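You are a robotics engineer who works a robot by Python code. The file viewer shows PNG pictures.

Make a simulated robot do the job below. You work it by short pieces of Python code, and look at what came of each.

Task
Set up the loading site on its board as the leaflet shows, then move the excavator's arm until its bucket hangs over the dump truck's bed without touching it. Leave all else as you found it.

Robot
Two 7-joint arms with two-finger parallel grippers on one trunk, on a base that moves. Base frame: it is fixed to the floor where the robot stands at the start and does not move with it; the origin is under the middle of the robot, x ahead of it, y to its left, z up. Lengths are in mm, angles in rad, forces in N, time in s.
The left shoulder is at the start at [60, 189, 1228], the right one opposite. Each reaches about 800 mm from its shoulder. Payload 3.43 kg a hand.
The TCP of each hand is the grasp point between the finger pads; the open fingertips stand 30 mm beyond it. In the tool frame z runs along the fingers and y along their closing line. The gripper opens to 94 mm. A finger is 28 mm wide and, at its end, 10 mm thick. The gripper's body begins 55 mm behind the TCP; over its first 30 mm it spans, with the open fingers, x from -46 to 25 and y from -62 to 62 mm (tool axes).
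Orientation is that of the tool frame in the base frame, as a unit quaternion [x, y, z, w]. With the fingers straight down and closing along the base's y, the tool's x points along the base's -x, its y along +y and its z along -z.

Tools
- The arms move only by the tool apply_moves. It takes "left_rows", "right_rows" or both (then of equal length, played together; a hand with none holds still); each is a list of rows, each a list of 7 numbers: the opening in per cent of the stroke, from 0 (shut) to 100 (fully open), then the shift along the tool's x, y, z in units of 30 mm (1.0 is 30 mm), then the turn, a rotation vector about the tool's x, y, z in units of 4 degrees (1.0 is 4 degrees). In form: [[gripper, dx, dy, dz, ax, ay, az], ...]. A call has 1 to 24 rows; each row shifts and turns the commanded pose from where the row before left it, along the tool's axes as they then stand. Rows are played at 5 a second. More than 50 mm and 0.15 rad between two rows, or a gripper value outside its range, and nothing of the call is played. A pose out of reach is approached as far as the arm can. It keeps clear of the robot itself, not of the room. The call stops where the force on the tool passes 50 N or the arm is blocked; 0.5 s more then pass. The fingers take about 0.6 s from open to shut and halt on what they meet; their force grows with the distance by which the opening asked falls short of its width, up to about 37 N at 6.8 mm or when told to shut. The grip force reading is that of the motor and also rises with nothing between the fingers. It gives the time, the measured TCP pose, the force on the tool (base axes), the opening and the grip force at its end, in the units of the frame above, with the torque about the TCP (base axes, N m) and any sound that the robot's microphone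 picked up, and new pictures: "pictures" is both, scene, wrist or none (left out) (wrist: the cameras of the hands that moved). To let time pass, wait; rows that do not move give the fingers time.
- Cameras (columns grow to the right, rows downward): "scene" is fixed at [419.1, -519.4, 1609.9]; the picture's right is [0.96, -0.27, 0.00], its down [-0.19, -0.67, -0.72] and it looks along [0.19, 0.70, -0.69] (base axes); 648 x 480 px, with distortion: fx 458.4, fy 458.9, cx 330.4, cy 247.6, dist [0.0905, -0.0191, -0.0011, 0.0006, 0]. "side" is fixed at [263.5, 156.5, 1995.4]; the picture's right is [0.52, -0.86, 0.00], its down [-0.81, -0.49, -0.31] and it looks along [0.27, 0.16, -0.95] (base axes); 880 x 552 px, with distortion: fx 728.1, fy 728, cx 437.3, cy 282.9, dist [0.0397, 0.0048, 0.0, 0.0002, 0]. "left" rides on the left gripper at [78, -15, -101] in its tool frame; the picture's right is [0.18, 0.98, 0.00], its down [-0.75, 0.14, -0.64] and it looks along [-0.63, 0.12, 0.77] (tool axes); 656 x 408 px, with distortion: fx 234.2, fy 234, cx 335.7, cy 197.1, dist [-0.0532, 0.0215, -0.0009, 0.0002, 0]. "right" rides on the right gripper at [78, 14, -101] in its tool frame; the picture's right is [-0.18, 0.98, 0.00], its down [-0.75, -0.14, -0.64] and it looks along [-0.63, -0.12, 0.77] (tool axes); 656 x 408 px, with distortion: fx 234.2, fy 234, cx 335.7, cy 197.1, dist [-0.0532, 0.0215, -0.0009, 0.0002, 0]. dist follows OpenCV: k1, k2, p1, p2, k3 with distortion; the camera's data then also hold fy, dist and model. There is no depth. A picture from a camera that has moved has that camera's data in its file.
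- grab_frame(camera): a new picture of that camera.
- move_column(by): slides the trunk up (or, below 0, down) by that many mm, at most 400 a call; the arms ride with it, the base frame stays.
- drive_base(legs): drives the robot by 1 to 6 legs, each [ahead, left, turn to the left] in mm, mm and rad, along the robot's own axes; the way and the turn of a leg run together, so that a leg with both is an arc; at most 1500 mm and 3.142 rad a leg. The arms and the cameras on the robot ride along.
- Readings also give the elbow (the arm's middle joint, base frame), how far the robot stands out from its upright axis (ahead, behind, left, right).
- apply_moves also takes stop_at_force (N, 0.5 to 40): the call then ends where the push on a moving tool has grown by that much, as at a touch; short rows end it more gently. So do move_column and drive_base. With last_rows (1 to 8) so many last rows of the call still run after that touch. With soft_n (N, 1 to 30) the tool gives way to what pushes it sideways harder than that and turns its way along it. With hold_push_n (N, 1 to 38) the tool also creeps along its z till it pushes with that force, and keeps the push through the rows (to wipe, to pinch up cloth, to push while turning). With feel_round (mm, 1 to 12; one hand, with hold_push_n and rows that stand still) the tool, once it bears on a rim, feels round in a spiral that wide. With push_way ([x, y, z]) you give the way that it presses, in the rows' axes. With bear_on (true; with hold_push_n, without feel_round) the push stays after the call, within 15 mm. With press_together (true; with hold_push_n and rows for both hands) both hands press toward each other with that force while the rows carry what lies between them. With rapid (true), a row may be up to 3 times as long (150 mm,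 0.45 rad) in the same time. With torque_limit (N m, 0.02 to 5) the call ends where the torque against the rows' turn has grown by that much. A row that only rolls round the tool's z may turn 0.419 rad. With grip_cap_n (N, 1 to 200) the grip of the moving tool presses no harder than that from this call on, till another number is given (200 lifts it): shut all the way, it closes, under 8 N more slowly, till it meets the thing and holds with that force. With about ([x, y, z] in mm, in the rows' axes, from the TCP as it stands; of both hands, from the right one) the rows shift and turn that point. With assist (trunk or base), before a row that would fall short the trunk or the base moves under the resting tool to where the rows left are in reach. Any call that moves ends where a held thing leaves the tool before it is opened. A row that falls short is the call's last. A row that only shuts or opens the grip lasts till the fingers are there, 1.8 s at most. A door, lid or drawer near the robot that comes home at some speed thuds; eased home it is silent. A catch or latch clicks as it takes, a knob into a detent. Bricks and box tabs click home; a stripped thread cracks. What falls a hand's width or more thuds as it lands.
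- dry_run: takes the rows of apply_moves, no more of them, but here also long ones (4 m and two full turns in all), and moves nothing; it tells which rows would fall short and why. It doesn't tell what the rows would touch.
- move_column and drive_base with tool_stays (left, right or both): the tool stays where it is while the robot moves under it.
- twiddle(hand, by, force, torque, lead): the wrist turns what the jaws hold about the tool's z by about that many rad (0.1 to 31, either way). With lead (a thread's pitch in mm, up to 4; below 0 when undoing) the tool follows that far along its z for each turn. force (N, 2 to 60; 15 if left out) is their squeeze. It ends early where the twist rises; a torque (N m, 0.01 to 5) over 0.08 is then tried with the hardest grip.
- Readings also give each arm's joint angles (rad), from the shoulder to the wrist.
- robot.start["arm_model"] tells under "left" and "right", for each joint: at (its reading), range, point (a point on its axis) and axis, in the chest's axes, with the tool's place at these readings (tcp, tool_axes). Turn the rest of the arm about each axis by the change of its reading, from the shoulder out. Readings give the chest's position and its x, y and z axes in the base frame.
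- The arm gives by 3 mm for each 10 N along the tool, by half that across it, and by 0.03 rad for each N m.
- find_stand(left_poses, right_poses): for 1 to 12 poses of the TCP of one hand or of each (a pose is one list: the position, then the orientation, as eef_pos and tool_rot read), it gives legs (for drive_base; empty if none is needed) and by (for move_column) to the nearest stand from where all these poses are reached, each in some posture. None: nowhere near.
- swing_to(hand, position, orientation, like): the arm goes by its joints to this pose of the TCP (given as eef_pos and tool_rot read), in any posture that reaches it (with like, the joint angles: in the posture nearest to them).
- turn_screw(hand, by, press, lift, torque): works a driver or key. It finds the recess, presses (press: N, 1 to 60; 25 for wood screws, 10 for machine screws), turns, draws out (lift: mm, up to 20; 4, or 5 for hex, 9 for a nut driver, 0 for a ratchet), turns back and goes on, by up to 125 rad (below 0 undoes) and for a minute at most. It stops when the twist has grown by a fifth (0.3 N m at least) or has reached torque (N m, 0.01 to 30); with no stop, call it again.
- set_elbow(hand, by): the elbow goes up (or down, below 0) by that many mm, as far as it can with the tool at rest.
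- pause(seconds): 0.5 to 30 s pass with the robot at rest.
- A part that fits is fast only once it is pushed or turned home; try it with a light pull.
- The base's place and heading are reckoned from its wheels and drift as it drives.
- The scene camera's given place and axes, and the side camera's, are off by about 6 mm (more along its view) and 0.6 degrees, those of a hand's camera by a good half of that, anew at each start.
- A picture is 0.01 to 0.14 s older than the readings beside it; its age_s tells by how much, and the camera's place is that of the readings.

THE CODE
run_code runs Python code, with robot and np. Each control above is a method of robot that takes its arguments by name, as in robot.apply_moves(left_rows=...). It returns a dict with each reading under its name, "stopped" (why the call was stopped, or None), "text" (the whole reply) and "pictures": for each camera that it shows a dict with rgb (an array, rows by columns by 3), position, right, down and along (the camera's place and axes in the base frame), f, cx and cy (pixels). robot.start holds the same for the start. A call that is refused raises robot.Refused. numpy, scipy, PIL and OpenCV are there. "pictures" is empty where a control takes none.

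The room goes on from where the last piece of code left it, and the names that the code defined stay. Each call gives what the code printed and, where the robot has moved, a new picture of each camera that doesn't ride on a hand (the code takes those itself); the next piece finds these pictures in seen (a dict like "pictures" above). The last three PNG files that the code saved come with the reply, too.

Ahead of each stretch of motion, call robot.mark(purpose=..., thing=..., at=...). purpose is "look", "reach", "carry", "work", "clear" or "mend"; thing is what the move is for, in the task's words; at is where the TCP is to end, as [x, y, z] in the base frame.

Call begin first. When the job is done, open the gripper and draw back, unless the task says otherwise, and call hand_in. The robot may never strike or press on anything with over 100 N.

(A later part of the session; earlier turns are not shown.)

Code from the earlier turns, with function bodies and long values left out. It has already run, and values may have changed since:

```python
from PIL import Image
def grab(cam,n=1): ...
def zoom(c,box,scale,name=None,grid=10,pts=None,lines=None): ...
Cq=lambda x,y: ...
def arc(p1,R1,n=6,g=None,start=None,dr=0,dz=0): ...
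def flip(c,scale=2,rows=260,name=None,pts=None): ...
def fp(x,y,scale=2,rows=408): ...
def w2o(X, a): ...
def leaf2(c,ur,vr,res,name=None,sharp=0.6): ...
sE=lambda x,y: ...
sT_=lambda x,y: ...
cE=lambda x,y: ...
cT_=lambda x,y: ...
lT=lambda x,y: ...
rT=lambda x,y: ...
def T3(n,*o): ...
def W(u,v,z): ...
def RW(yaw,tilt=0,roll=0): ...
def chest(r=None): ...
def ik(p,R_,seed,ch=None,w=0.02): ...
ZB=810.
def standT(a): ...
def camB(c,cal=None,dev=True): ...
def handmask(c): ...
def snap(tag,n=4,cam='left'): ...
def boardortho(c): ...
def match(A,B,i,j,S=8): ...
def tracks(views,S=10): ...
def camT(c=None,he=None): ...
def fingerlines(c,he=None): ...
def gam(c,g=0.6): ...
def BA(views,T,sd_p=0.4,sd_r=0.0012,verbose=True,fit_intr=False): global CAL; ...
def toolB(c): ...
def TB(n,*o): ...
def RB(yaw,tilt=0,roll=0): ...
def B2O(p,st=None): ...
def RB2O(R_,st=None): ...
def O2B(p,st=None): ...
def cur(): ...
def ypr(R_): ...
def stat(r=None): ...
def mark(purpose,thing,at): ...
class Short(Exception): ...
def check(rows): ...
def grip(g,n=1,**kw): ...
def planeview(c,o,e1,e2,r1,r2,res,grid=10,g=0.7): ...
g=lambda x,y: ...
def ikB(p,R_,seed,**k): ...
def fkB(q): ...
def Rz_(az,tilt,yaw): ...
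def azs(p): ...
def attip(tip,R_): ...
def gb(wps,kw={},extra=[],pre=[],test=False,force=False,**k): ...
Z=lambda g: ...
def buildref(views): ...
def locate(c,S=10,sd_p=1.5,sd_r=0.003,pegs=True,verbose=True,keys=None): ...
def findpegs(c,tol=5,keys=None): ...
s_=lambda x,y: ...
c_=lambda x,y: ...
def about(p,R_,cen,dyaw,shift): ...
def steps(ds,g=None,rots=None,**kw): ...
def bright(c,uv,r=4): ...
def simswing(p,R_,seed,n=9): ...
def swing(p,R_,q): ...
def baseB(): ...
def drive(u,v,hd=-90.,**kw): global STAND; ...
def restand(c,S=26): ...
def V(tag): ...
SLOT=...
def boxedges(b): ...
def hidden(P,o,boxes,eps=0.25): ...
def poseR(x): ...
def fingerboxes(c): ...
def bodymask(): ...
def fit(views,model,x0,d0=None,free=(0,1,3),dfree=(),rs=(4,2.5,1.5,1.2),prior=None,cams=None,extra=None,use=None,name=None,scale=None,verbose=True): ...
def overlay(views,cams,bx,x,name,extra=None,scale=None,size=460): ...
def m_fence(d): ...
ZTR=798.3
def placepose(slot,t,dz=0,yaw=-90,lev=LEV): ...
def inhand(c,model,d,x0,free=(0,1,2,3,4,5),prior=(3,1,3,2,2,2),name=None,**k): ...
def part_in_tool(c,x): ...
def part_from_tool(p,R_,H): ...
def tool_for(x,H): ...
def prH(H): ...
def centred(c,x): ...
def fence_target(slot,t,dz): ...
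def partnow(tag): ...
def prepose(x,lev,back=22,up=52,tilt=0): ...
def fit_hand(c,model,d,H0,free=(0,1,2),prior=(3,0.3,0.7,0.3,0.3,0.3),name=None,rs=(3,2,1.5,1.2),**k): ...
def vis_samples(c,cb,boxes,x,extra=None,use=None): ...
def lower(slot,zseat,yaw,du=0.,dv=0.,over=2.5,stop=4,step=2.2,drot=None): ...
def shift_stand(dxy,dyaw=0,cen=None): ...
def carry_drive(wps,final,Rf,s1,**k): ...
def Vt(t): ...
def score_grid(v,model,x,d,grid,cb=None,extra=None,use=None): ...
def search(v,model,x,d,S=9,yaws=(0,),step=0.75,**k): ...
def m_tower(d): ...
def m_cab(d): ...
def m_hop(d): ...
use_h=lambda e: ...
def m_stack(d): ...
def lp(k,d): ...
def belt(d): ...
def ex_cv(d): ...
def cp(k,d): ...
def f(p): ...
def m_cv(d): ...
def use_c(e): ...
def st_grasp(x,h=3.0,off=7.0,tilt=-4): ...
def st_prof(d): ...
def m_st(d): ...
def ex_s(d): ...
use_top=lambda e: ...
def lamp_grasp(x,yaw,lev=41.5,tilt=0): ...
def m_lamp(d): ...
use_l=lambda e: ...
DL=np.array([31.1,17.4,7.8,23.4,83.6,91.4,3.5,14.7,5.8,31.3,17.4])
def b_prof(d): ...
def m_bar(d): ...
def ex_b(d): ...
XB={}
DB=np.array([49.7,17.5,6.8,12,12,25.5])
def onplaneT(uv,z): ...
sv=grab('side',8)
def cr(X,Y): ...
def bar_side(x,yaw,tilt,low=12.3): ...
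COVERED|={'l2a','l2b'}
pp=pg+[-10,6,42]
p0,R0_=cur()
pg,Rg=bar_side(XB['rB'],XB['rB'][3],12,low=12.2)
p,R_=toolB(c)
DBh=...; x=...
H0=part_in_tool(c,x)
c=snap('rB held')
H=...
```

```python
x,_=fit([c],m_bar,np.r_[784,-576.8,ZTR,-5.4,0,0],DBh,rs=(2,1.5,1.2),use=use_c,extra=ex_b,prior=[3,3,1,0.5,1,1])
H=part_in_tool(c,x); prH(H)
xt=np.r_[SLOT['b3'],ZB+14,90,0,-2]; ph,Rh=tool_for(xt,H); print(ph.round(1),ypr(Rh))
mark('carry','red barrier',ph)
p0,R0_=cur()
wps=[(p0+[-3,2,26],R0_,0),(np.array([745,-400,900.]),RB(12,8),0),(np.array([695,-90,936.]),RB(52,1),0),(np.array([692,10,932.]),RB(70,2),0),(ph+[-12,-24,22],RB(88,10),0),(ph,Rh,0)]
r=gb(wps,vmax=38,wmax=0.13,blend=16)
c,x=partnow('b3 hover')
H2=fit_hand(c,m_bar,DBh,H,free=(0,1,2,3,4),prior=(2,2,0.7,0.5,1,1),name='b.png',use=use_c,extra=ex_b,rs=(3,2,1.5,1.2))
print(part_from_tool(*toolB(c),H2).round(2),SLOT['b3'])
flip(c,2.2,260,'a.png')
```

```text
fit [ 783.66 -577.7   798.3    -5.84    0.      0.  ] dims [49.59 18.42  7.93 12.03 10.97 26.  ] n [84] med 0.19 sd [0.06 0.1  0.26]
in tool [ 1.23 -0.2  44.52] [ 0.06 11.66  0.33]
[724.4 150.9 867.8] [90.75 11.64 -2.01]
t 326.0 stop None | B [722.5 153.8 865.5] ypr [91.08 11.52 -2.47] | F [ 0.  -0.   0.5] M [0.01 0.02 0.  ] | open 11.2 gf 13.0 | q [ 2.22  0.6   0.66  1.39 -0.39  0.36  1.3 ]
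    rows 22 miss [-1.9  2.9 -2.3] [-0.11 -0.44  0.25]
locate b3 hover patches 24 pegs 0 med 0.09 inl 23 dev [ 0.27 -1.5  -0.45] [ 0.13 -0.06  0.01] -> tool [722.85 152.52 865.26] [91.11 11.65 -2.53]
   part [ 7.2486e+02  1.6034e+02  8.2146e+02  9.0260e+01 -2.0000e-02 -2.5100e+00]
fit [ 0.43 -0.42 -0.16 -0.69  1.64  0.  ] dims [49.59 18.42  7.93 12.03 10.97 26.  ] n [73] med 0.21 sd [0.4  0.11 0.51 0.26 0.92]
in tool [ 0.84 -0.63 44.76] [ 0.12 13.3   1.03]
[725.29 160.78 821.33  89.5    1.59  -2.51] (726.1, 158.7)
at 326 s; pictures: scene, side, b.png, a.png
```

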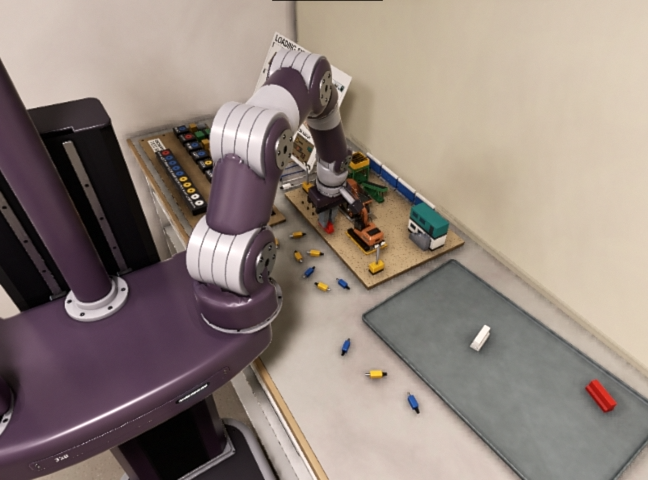

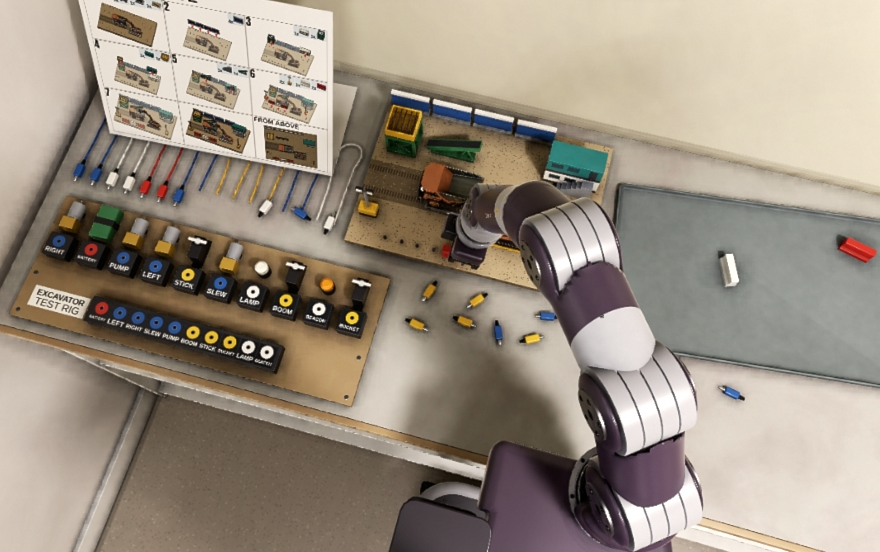

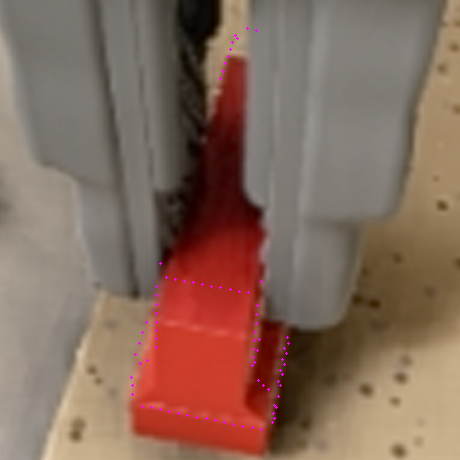

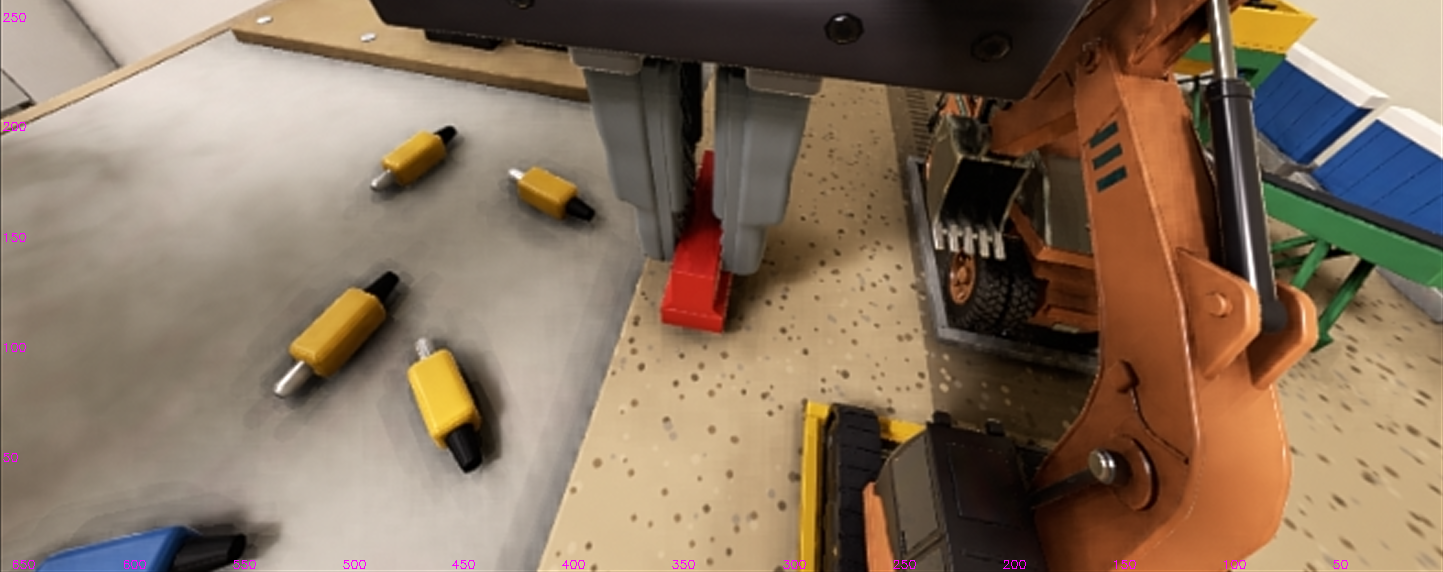

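```python
for dz,dx in ((2,1.5),(3,1),(4,0.5),(5,0),(0,3)):
    H2=fit_hand(c,m_bar,DBh,(H[0]+[dx,0,dz],H[1]),free=(0,1,2,3,4),prior=(3,2,3,0.5,2,1),name='b.png' if dz==4 else None,use=use_c,extra=ex_b,rs=(1.5,1.2,1.2))
    print('   ',part_from_tool(*toolB(c),H2).round(2))
ims=[zoom(gam(Vt(t),0.7),(315,100,370,205),8.5,grid=10)[::-1,::-1] for t in ('rB held','b3 hover')]
Image.fromarray(np.hstack(ims)).save('a.png')
```

```text
fit [ 1.61  0.29 -4.02  0.35 -0.01  0.  ] dims [49.59 18.42  7.93 12.03 10.97 26.  ] n [94] med 0.18 sd [0.34 0.1  0.54 0.22 0.3 ]
in tool [ 1.96  0.07 50.78] [ 0.03 11.64 -0.02]
    [ 7.2485e+02  1.6089e+02  8.1518e+02  9.0610e+01 -2.0000e-02 -2.5100e+00]
fit [ 0.93  0.28 -3.15  0.34 -0.03  0.  ] dims [49.59 18.42  7.93 12.03 10.97 26.  ] n [94] med 0.19 sd [0.33 0.1  0.53 0.22 0.29]
in tool [ 1.94  0.07 50.79] [ 0.03 11.63 -0.  ]
    [ 7.2486e+02  1.6091e+02  8.1517e+02  9.0600e+01 -3.0000e-02 -2.5100e+00]
fit [ 0.27  0.27 -2.3   0.32 -0.03  0.  ] dims [49.59 18.42  7.93 12.03 10.97 26.  ] n [94] med 0.19 sd [0.33 0.1  0.54 0.22 0.3 ]
in tool [ 1.93  0.06 50.83] [ 0.03 11.63  0.02]
    [ 7.2486e+02  1.6093e+02  8.1514e+02  9.0580e+01 -3.0000e-02 -2.5100e+00]
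fit [-0.41  0.27 -1.44  0.32 -0.02  0.  ] dims [49.59 18.42  7.93 12.03 10.97 26.  ] n [94] med 0.19 sd [0.34 0.1  0.55 0.22 0.3 ]
in tool [ 1.92  0.07 50.85] [ 0.03 11.63  0.02]
    [ 7.2486e+02  1.6094e+02  8.1512e+02  9.0580e+01 -3.0000e-02 -2.5100e+00]
fit [ 3.5   0.29 -5.68  0.3  -0.02  0.  ] dims [49.59 18.42  7.93 12.03 10.97 26.  ] n [94] med 0.2 sd [0.34 0.1  0.56 0.22 0.3 ]
in tool [ 1.94  0.06 50.79] [ 0.03 11.63  0.03]
    [ 7.2487e+02  1.6091e+02  8.1517e+02  9.0570e+01 -3.0000e-02 -2.5100e+00]
at 326 s; pictures: b.png, a.png
```

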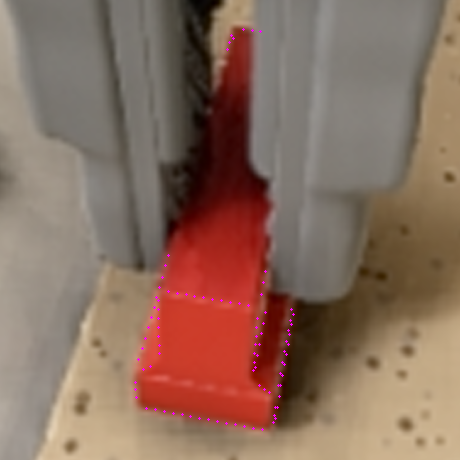

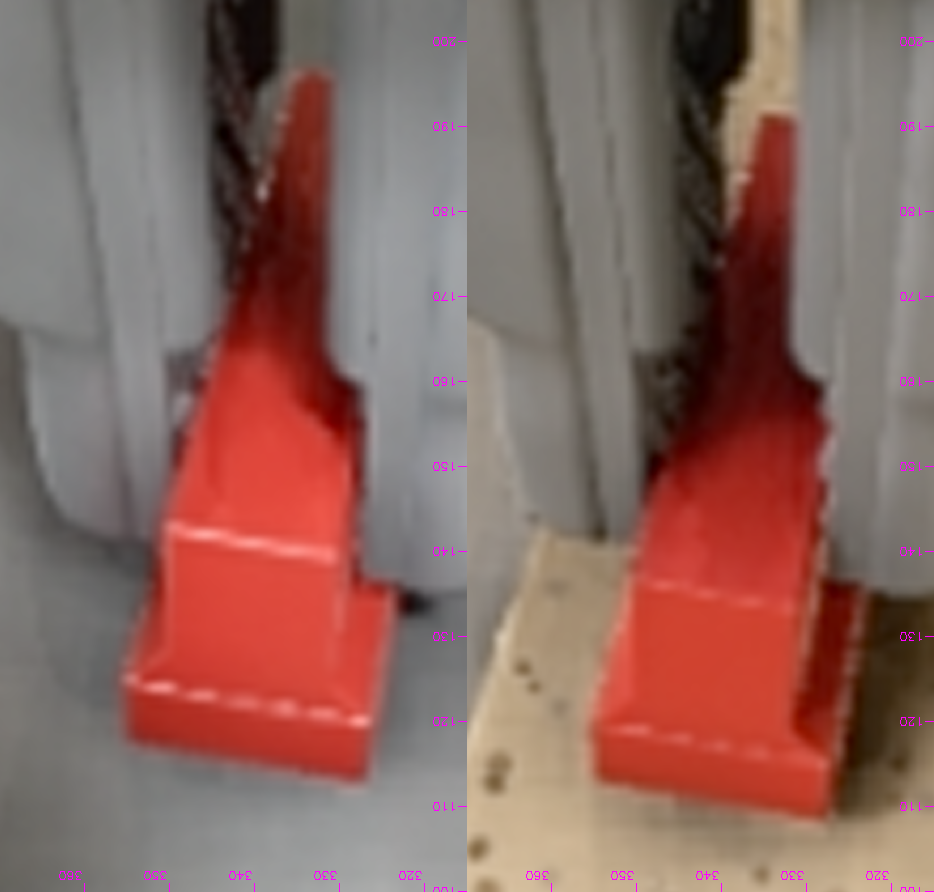

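```python
H=(np.array([2.7,0.0,48.5]),H2[1]); print(part_from_tool(*toolB(c),H).round(2))
r=steps([[1.2,-0.9,0.2],[0,0,-1.2],[0,0,-2],[0,0,-2],[0,0,-2],[0,0,-1.5]],rots=[[0,0,-0.5]]+[[0,0,0]]*5,stop_at_force=4.5)
c,x=partnow('b3 down')
H2=fit_hand(c,m_bar,DBh,H,free=(0,1,2,3,4),prior=(3,2,3,0.5,2,1),name='b.png',use=use_c,extra=ex_b,rs=(2,1.5,1.2))
print(part_from_tool(*toolB(c),H2).round(2),SLOT['b3'])
flip(c,2.2,260,'a.png')
```

```text
[ 7.2485e+02  1.5970e+02  8.1726e+02  9.0570e+01 -3.0000e-02 -2.5100e+00]
t 327.8 stop stopped in row 6 (left hand): the force on the tool changed by as much as was asked; the commanded pose now lies on the row's line, as far along as the tool got | B [725.4 152.5 860.5] ypr [90.53 11.44 -2.34] | F [-0.1 -0.8  0.2] M [-0.05  0.   -0.03] | open 11.2 gf 12.6 | q [ 2.21  0.62  0.66  1.38 -0.39  0.36  1.29]
    ["stopped in row 6 (left hand): the force on the tool changed by as much as was asked; the commanded pose now lies on the row's line, as far along as the tool got"]
locate b3 down patches 22 pegs 0 med 0.08 inl 22 dev [-0.77 -0.56 -0.74] [ 0.06 -0.01  0.1 ] -> tool [724.42 152.02 859.82] [90.63 11.49 -2.35]
   part [ 7.2634e+02  1.5905e+02  8.1180e+02  9.0130e+01  1.3000e-01 -2.3300e+00]
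fit [ 0.85  0.16 -2.43  0.08  0.79  0.  ] dims [49.59 18.42  7.93 12.03 10.97 26.  ] n [92] med 0.15 sd [0.32 0.09 0.51 0.2  0.27]
in tool [ 2.35  0.16 51.05] [ 0.02 12.42 -0.05]
[726.28 159.9  809.36  90.18   0.92  -2.33] (726.1, 158.7)
at 328 s; pictures: scene, side, b.png, a.png
```

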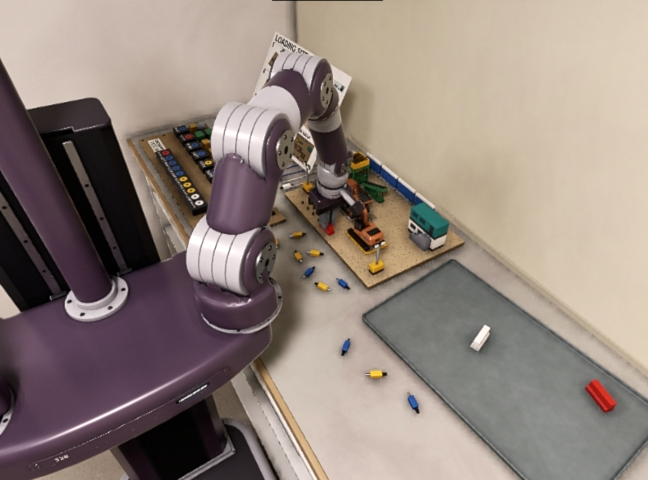

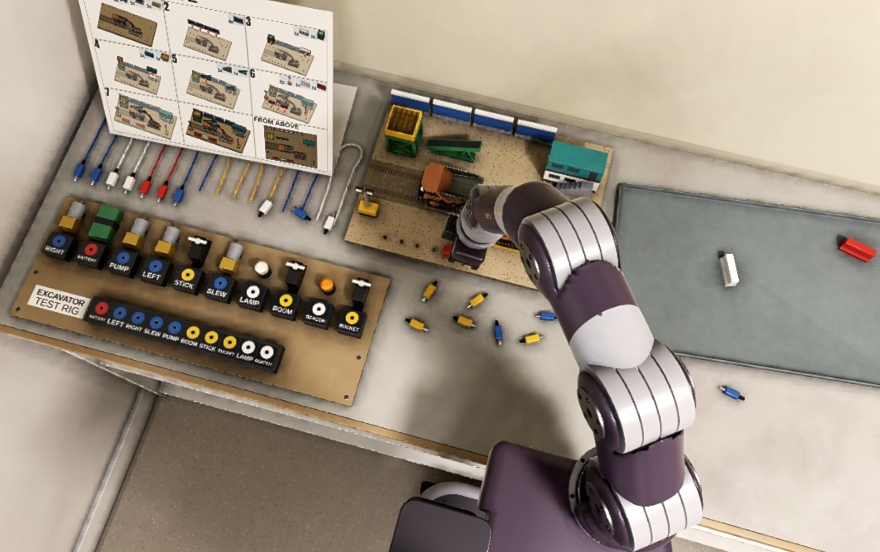

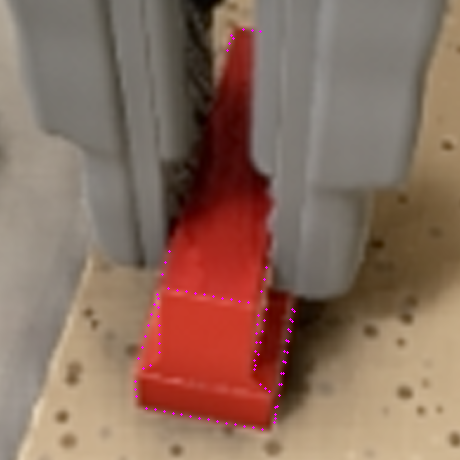

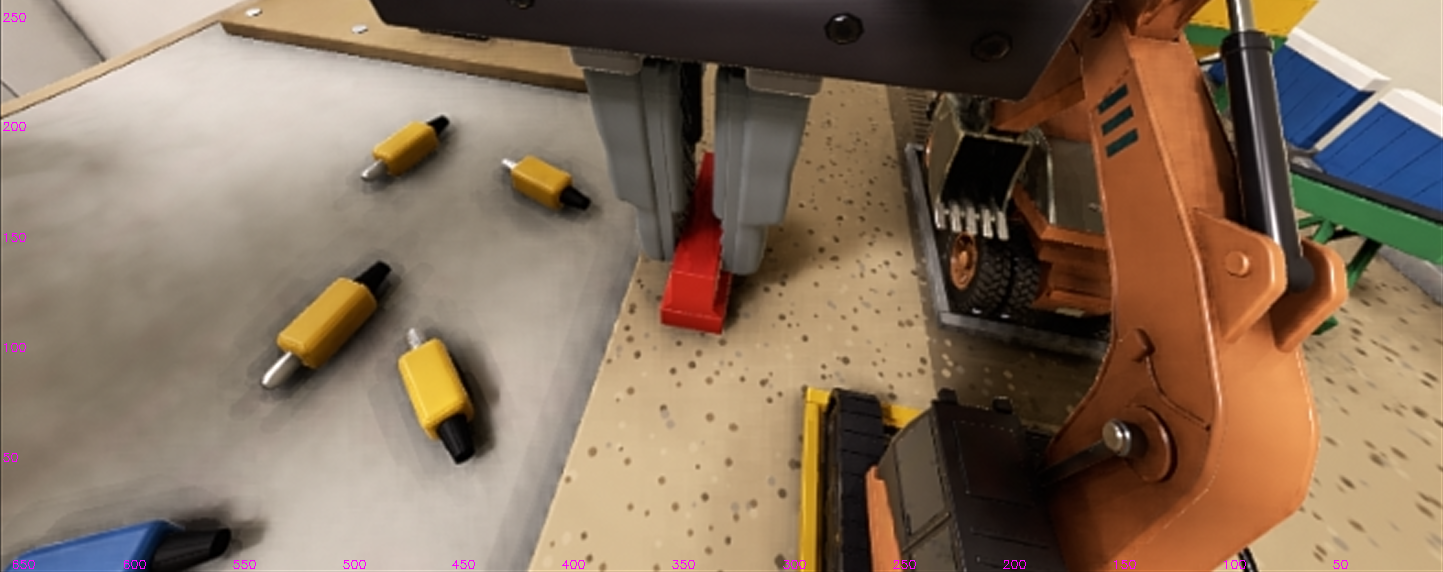

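```python
p0,R0_=cur()
mark('clear','red barrier',p0+[0,0,25])
r=steps([[0,0,-0.3],[0,0,0]],g=[20,28])
c=snap('b3 rel'); locate(c)
for z in (810,815.5):
    x=search(c,m_bar,np.r_[SLOT['b3'],z,90,0,0],DBh,S=3,step=0.5,use=use_c,extra=ex_b)
    XB3,_=fit([c],m_bar,x,DBh,free=(0,1,2,3),prior=[3,3,3,3,1,1],rs=(1.5,1.2),use=use_c,extra=ex_b,name='b.png')
flip(c,2.2,260,'a.png')
```

```text
t 329.4 stop None | B [724.7 152.3 859.9] ypr [90.51 11.33 -2.24] | F [-0.6  0.4  0. ] M [0.01 0.02 0.01] | open 26.3 gf 0.0 | q [ 2.21  0.62  0.66  1.38 -0.39  0.36  1.29]
locate b3 rel patches 15 pegs 0 med 0.1 inl 15 dev [-0.75 -0.45 -0.6 ] [-0.  -0.   0.1] -> tool [723.76 151.82 859.32] [90.61 11.33 -2.24]
search 15.43 [726.1 159.2 810.   90.    0.    0. ]
fit [726.09 159.96 808.55  89.98   0.     0.  ] dims [49.59 18.42  7.93 12.03 10.97 26.  ] n [241] med 0.21 sd [0.03 0.2  0.27 0.12]
search 12.84 [726.1 155.7 815.5  90.    0.    0. ]
fit [726.07 159.85 808.74  90.05   0.     0.  ] dims [49.59 18.42  7.93 12.03 10.97 26.  ] n [241] med 0.22 sd [0.03 0.19 0.26 0.12]
at 329 s; pictures: scene, side, b.png, a.png
```

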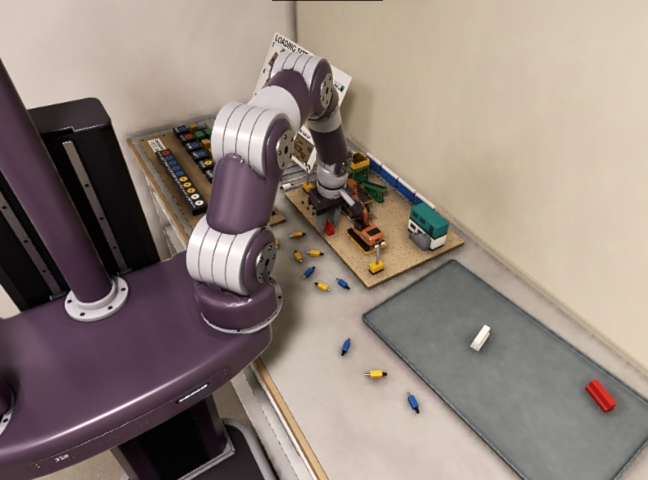

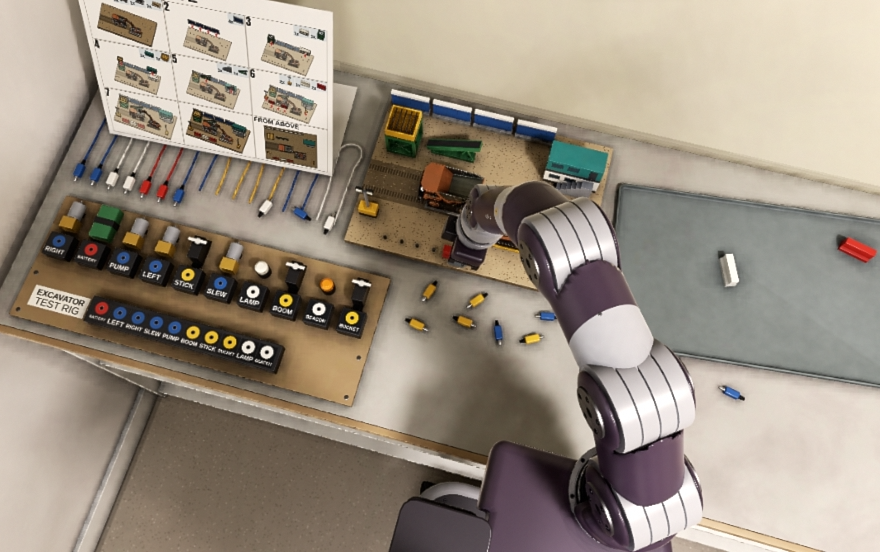

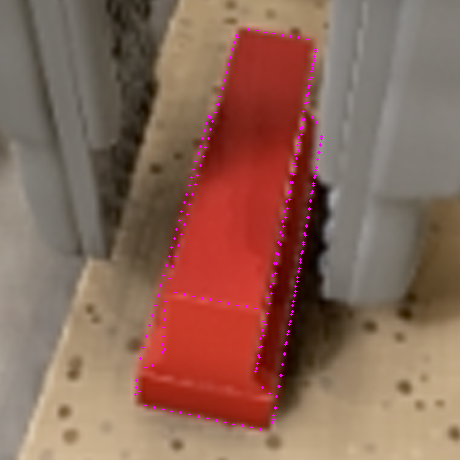

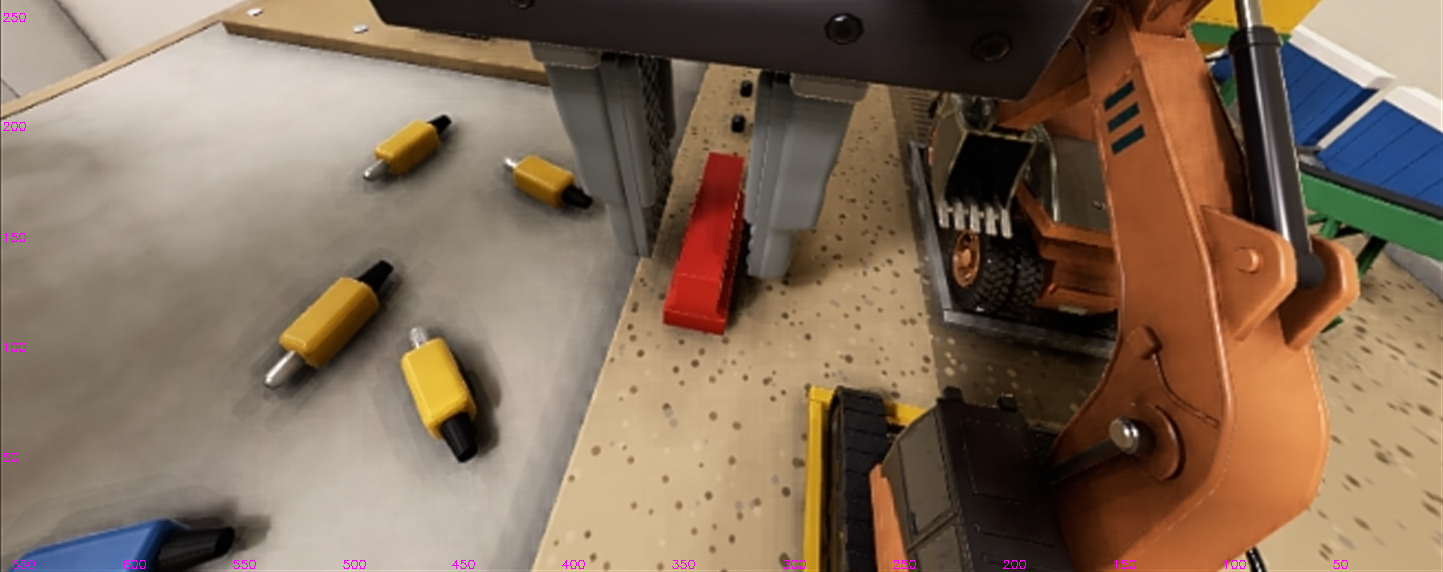

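```python
COVERED|={'b3a','b3b'}
a=zoom(gam(sv,0.8),(300,255,385,345),7,grid=10)
b=zoom(gam(Vt('l1 hover'),0.7),(40,90,210,270),3.5,grid=10)
n=min(a.shape[0],b.shape[0]); Image.fromarray(np.hstack([a[:n],b[:n]])).save('a.png'); print(a.shape)
cs=seen['scene']; cs=dict(cs); cs['fixed']='scene'
```

```text
(630, 595, 3)
at 329 s; pictures: a.png
```

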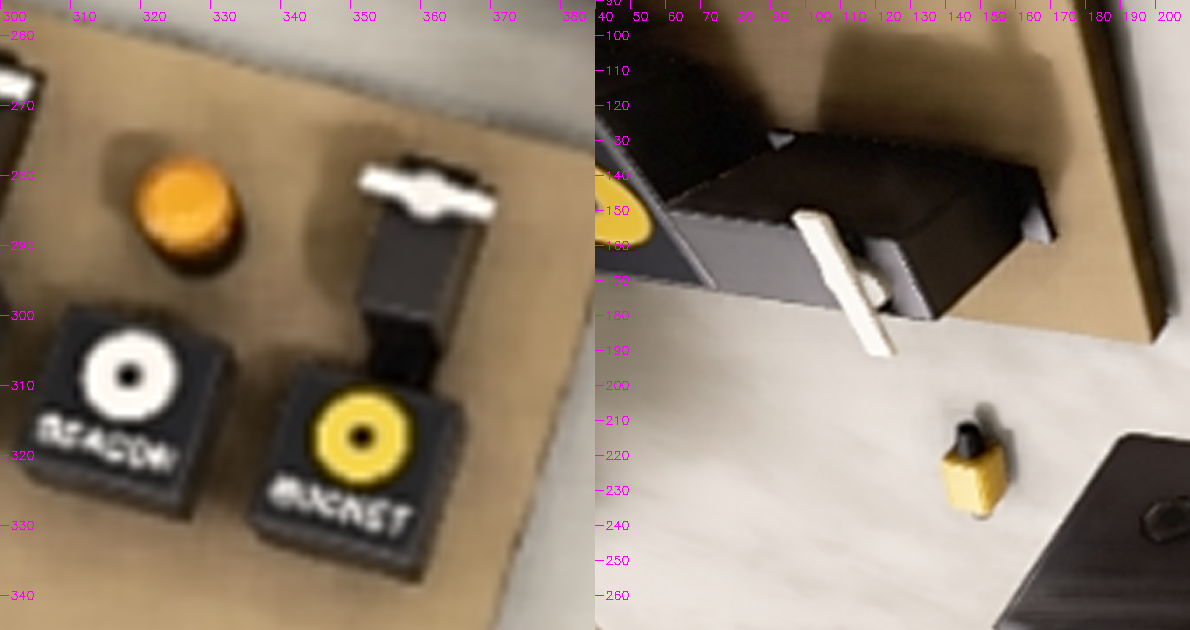

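```python
TB('horn right end',(sv,(370.6,284.5)),(Vt('l1 hover'),(121.5,191)))
TB('horn left end',(sv,(351.3,280.5)),(Vt('l1 hover'),(100.5,150.5)))
x=search(Vt('rB pre'),m_bar,XB['rA'],DB,S=8,use=use_c,extra=ex_b) if False else None
sv2=grab('side',6); sv2['fixed']='side'
x=search(sv2,m_bar,XB['rA'],DB,S=8,use=use_c,extra=ex_b); XB['rA'],_=fit([sv2],m_bar,x,DB,rs=(1.5,1.2),use=use_c,extra=ex_b,prior=[4,4,1,1,1,1])
def bar_end(x,yaw,tilt,low=2.5):
    R_=RB(yaw,tilt); a=np.radians(yaw); return attip(np.asarray(x[:3],float)+[0,0,low+14*abs(np.sin(np.radians(tilt)))]+1.5*np.sign(tilt)*np.array([np.cos(a),np.sin(a),0]),R_),R_
for t in (15,16,17,18):
    pg,Rg=bar_end(XB['rA'],XB['rA'][3]+90,t); Hh=(Rg.inv().apply(XB['rA'][:3]-pg),Rg.inv()*poseR(XB['rA']))
    out=[]
    for p,R_ in ((pg,Rg),(pg+[-6,4,36],Rg)):
        q,e=ikB(p,R_,np.array([0.9,1.2,0.1,0.7,-0.1,0.8,0.3]),w=0.003); out.append((round(e,1),q.round(2)))
    p,R_=tool_for(np.r_[SLOT['b1'],ZB,-90,0,0],Hh); print(t,out,p.round(1),'cam',(p+R_.apply([78,-14,-104])).round())
```

```text
horn right end [626.6 282.9 842.5] 1.05
horn left end [625.7 315.4 841.9] 0.43
search 16.89 [ 917.5 -497.5  798.3 -105.     0.     0. ]
fit [ 917.44 -498.3   798.3  -105.      0.      0.  ] dims [49.7 17.5  6.8 12.  12.  25.5] n [89] med 0.14 sd [0.12 0.21 0.42]
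15 [(np.float64(2.1), array([ 0.93,  1.72, -0.21,  0.43, -0.12,  0.96,  0.43])), (np.float64(0.0), array([ 0.93,  1.42,  0.03,  0.56, -0.13,  0.89,  0.44]))] [719.9 274.8 845.1] cam [618. 261. 925.]
16 [(np.float64(0.0), array([ 0.93,  1.64, -0.1 ,  0.41, -0.13,  0.93,  0.44])), (np.float64(0.0), array([ 0.93,  1.38,  0.07,  0.6 , -0.14,  0.84,  0.46]))] [719.4 274.8 845.2] cam [616. 261. 924.]
17 [(np.float64(0.0), array([ 0.93,  1.56, -0.02,  0.47, -0.15,  0.86,  0.46])), (np.float64(0.0), array([ 0.93,  1.34,  0.1 ,  0.63, -0.15,  0.8 ,  0.47]))] [718.9 274.8 845.3] cam [614. 261. 922.]
18 [(np.float64(0.0), array([ 0.93,  1.51,  0.03,  0.51, -0.16,  0.81,  0.48])), (np.float64(0.0), array([ 0.93,  1.31,  0.12,  0.66, -0.17,  0.76,  0.49]))] [718.4 274.8 845.4] cam [612. 261. 920.]
at 329 s; pictures: none, as the robot has not moved
```

```python
pg,Rg=bar_end(XB['rA'],XB['rA'][3]+90,18); pp=pg+[-14,6,46]
mark('reach','second red barrier',pg)
p0,R0_=cur()
wps=[(p0+[-4,-6,26],R0_,30),(np.array([700,60,930.]),RB(72,3),40),(np.array([715,-90,938.]),RB(40,2),54),(np.array([830,-360,915.]),RB(-2,13),68),(pp,Rg,70)]
r=gb(wps,vmax=38,wmax=0.13,blend=16)
c=snap('rA pre')
x=search(c,m_bar,XB['rA'],DB,S=7,use=use_c,extra=ex_b); XB['rA'],D_=fit([c],m_bar,x,DB,rs=(2,1.5,1.2),use=use_c,extra=ex_b,name='b.png')
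flip(c,2.2,260,'a.png')
```

```text
t 334.8 stop None | B [ 896.4 -491.7  876.7] ypr [-15.16  18.12   0.61] | F [0.8 0.5 1.1] M [-0.03 -0.   -0.02] | open 65.3 gf 0.1 | q [ 0.92  1.23  0.18  0.71 -0.19  0.74  0.51]
    rows 21 miss [ 0.5 -1.4 -3. ] [ 0.52 -0.27  0.03]
search 17.0 [ 917.9 -498.6  798.3 -105.     0.     0. ]
fit [ 917.86 -498.79  798.3  -105.38    0.      0.  ] dims [49.7 17.5  6.8 12.  12.  25.5] n [186] med 0.18 sd [0.05 0.06 0.18]
at 335 s; pictures: scene, side, b.png, a.png
```

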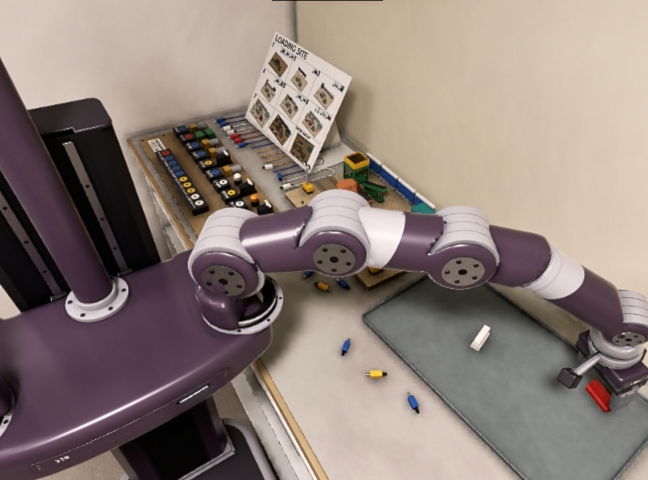

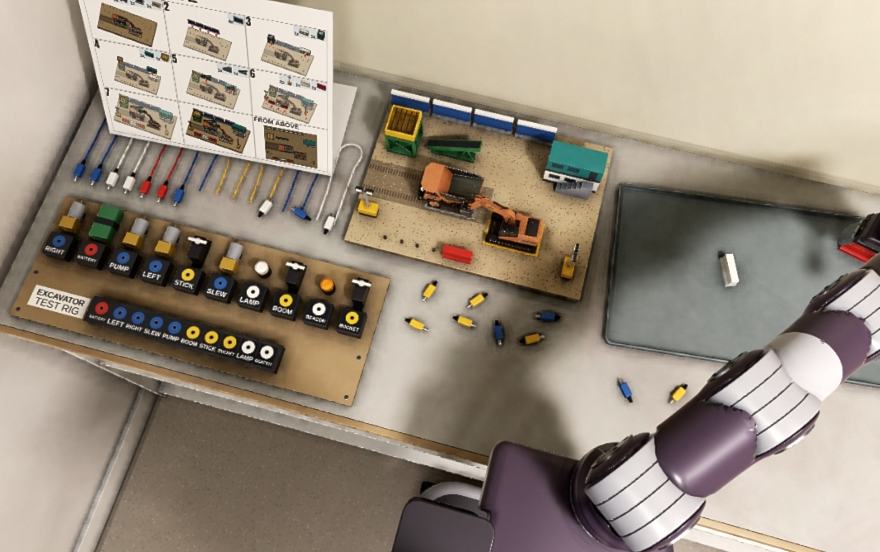

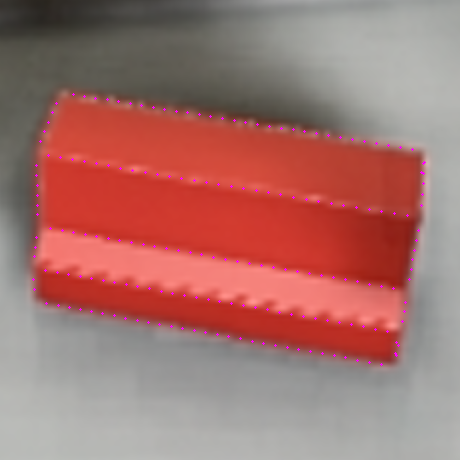

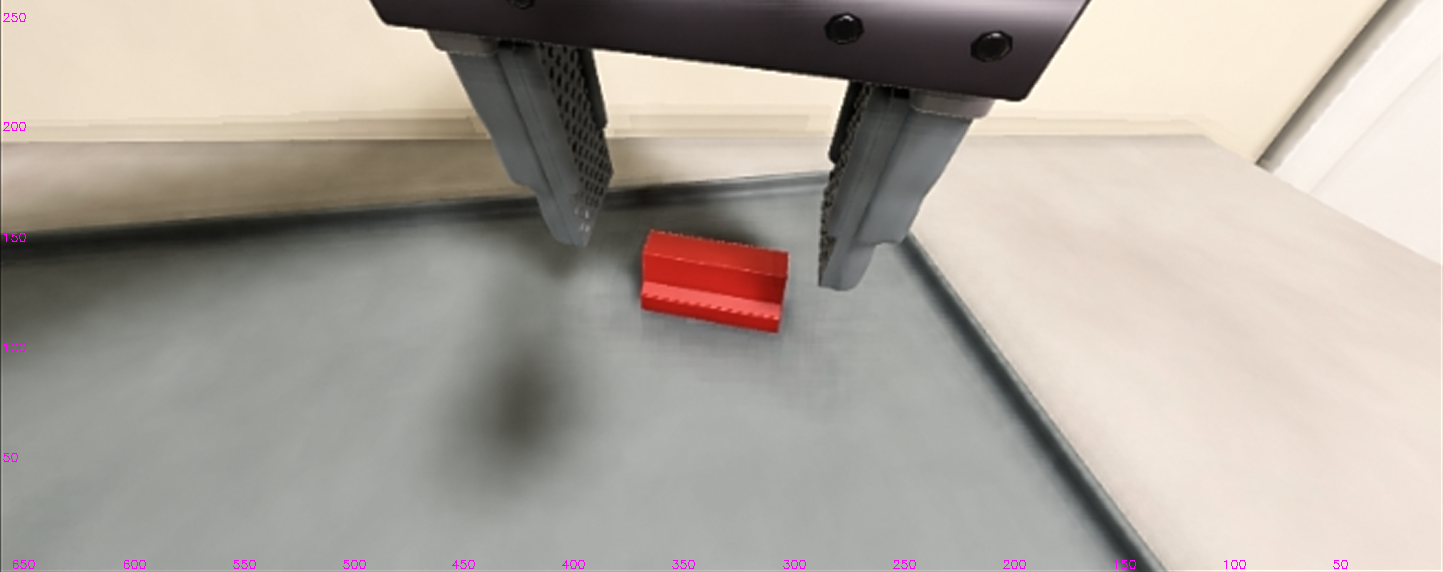

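```python
pg,Rg=bar_end(XB['rA'],XB['rA'][3]+90,18,low=4)
r=gb([(pg+[-7,2,22],Rg,68),(pg,Rg,65)],vmax=20,blend=8,kw=dict(stop_at_force=5))
c=snap('rA at')
x=search(c,m_bar,XB['rA'],DB,S=3,step=0.5,use=use_c,extra=ex_b); x,DBe=fit([c],m_bar,x,DB,dfree=(0,1,2,3,4,5),rs=(1.5,1.2),use=use_c,extra=ex_b,name='c.png')
H0=part_in_tool(c,x); print(H0[0].round(2)); p,R_=toolB(c); print('low corner',(p+R_.apply([14,0,30]))[2]-x[2])
assert abs(H0[0][1])<3.5 and not r['stopped']
r=grip(0,grip_cap_n=11)
c=snap('rA held')
x,_=fit([c],m_bar,x,DBe,rs=(2.5,1.5,1.2),use=use_c,extra=ex_b,name='b.png',prior=[3,3,1,1,1,1]); H=part_in_tool(c,x); print(H[0].round(2))
flip(c,2.2,260,'a.png')
```

```text
t 337.6 stop None | B [ 910.  -497.1  836.7] ypr [-15.33  17.94  -0.21] | F [ 0.7 -0.5  0.6] M [ 0.02  0.   -0.02] | open 60.9 gf 0.0 | q [ 0.93  1.48  0.06  0.5  -0.15  0.81  0.46]
    rows 3 miss [-0.3 -0.4  1.6] [-0.18  0.11 -0.02]
search 16.68 [ 917.4 -499.3  798.3 -105.4    0.     0. ]
fit [ 916.74 -499.19  798.3  -105.04    0.      0.  ] dims [50.04 16.27  6.91 11.67 12.36 25.89] n [194] med 0.13 sd [0.45 0.1  0.14 0.18 0.9  0.1  0.16 0.41 0.35]
[ 5.17 -0.07 38.74]
low corner 5.592083627273382
t 338.8 stop None | B [ 911.2 -497.5  837.4] ypr [-15.44  17.63  -0.  ] | F [0.4 0.1 0.7] M [-0.01  0.01  0.06] | open 49.5 gf 11.1 | q [ 0.93  1.5   0.04  0.49 -0.15  0.83  0.45]
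fit [ 918.31 -499.28  798.3  -105.17    0.      0.  ] dims [50.04 16.27  6.91 11.67 12.36 25.89] n [151] med 0.15 sd [0.07 0.23 0.15]
[ 4.87  0.17 39.5 ]
at 339 s; pictures: scene, side, c.png, b.png, a.png
```

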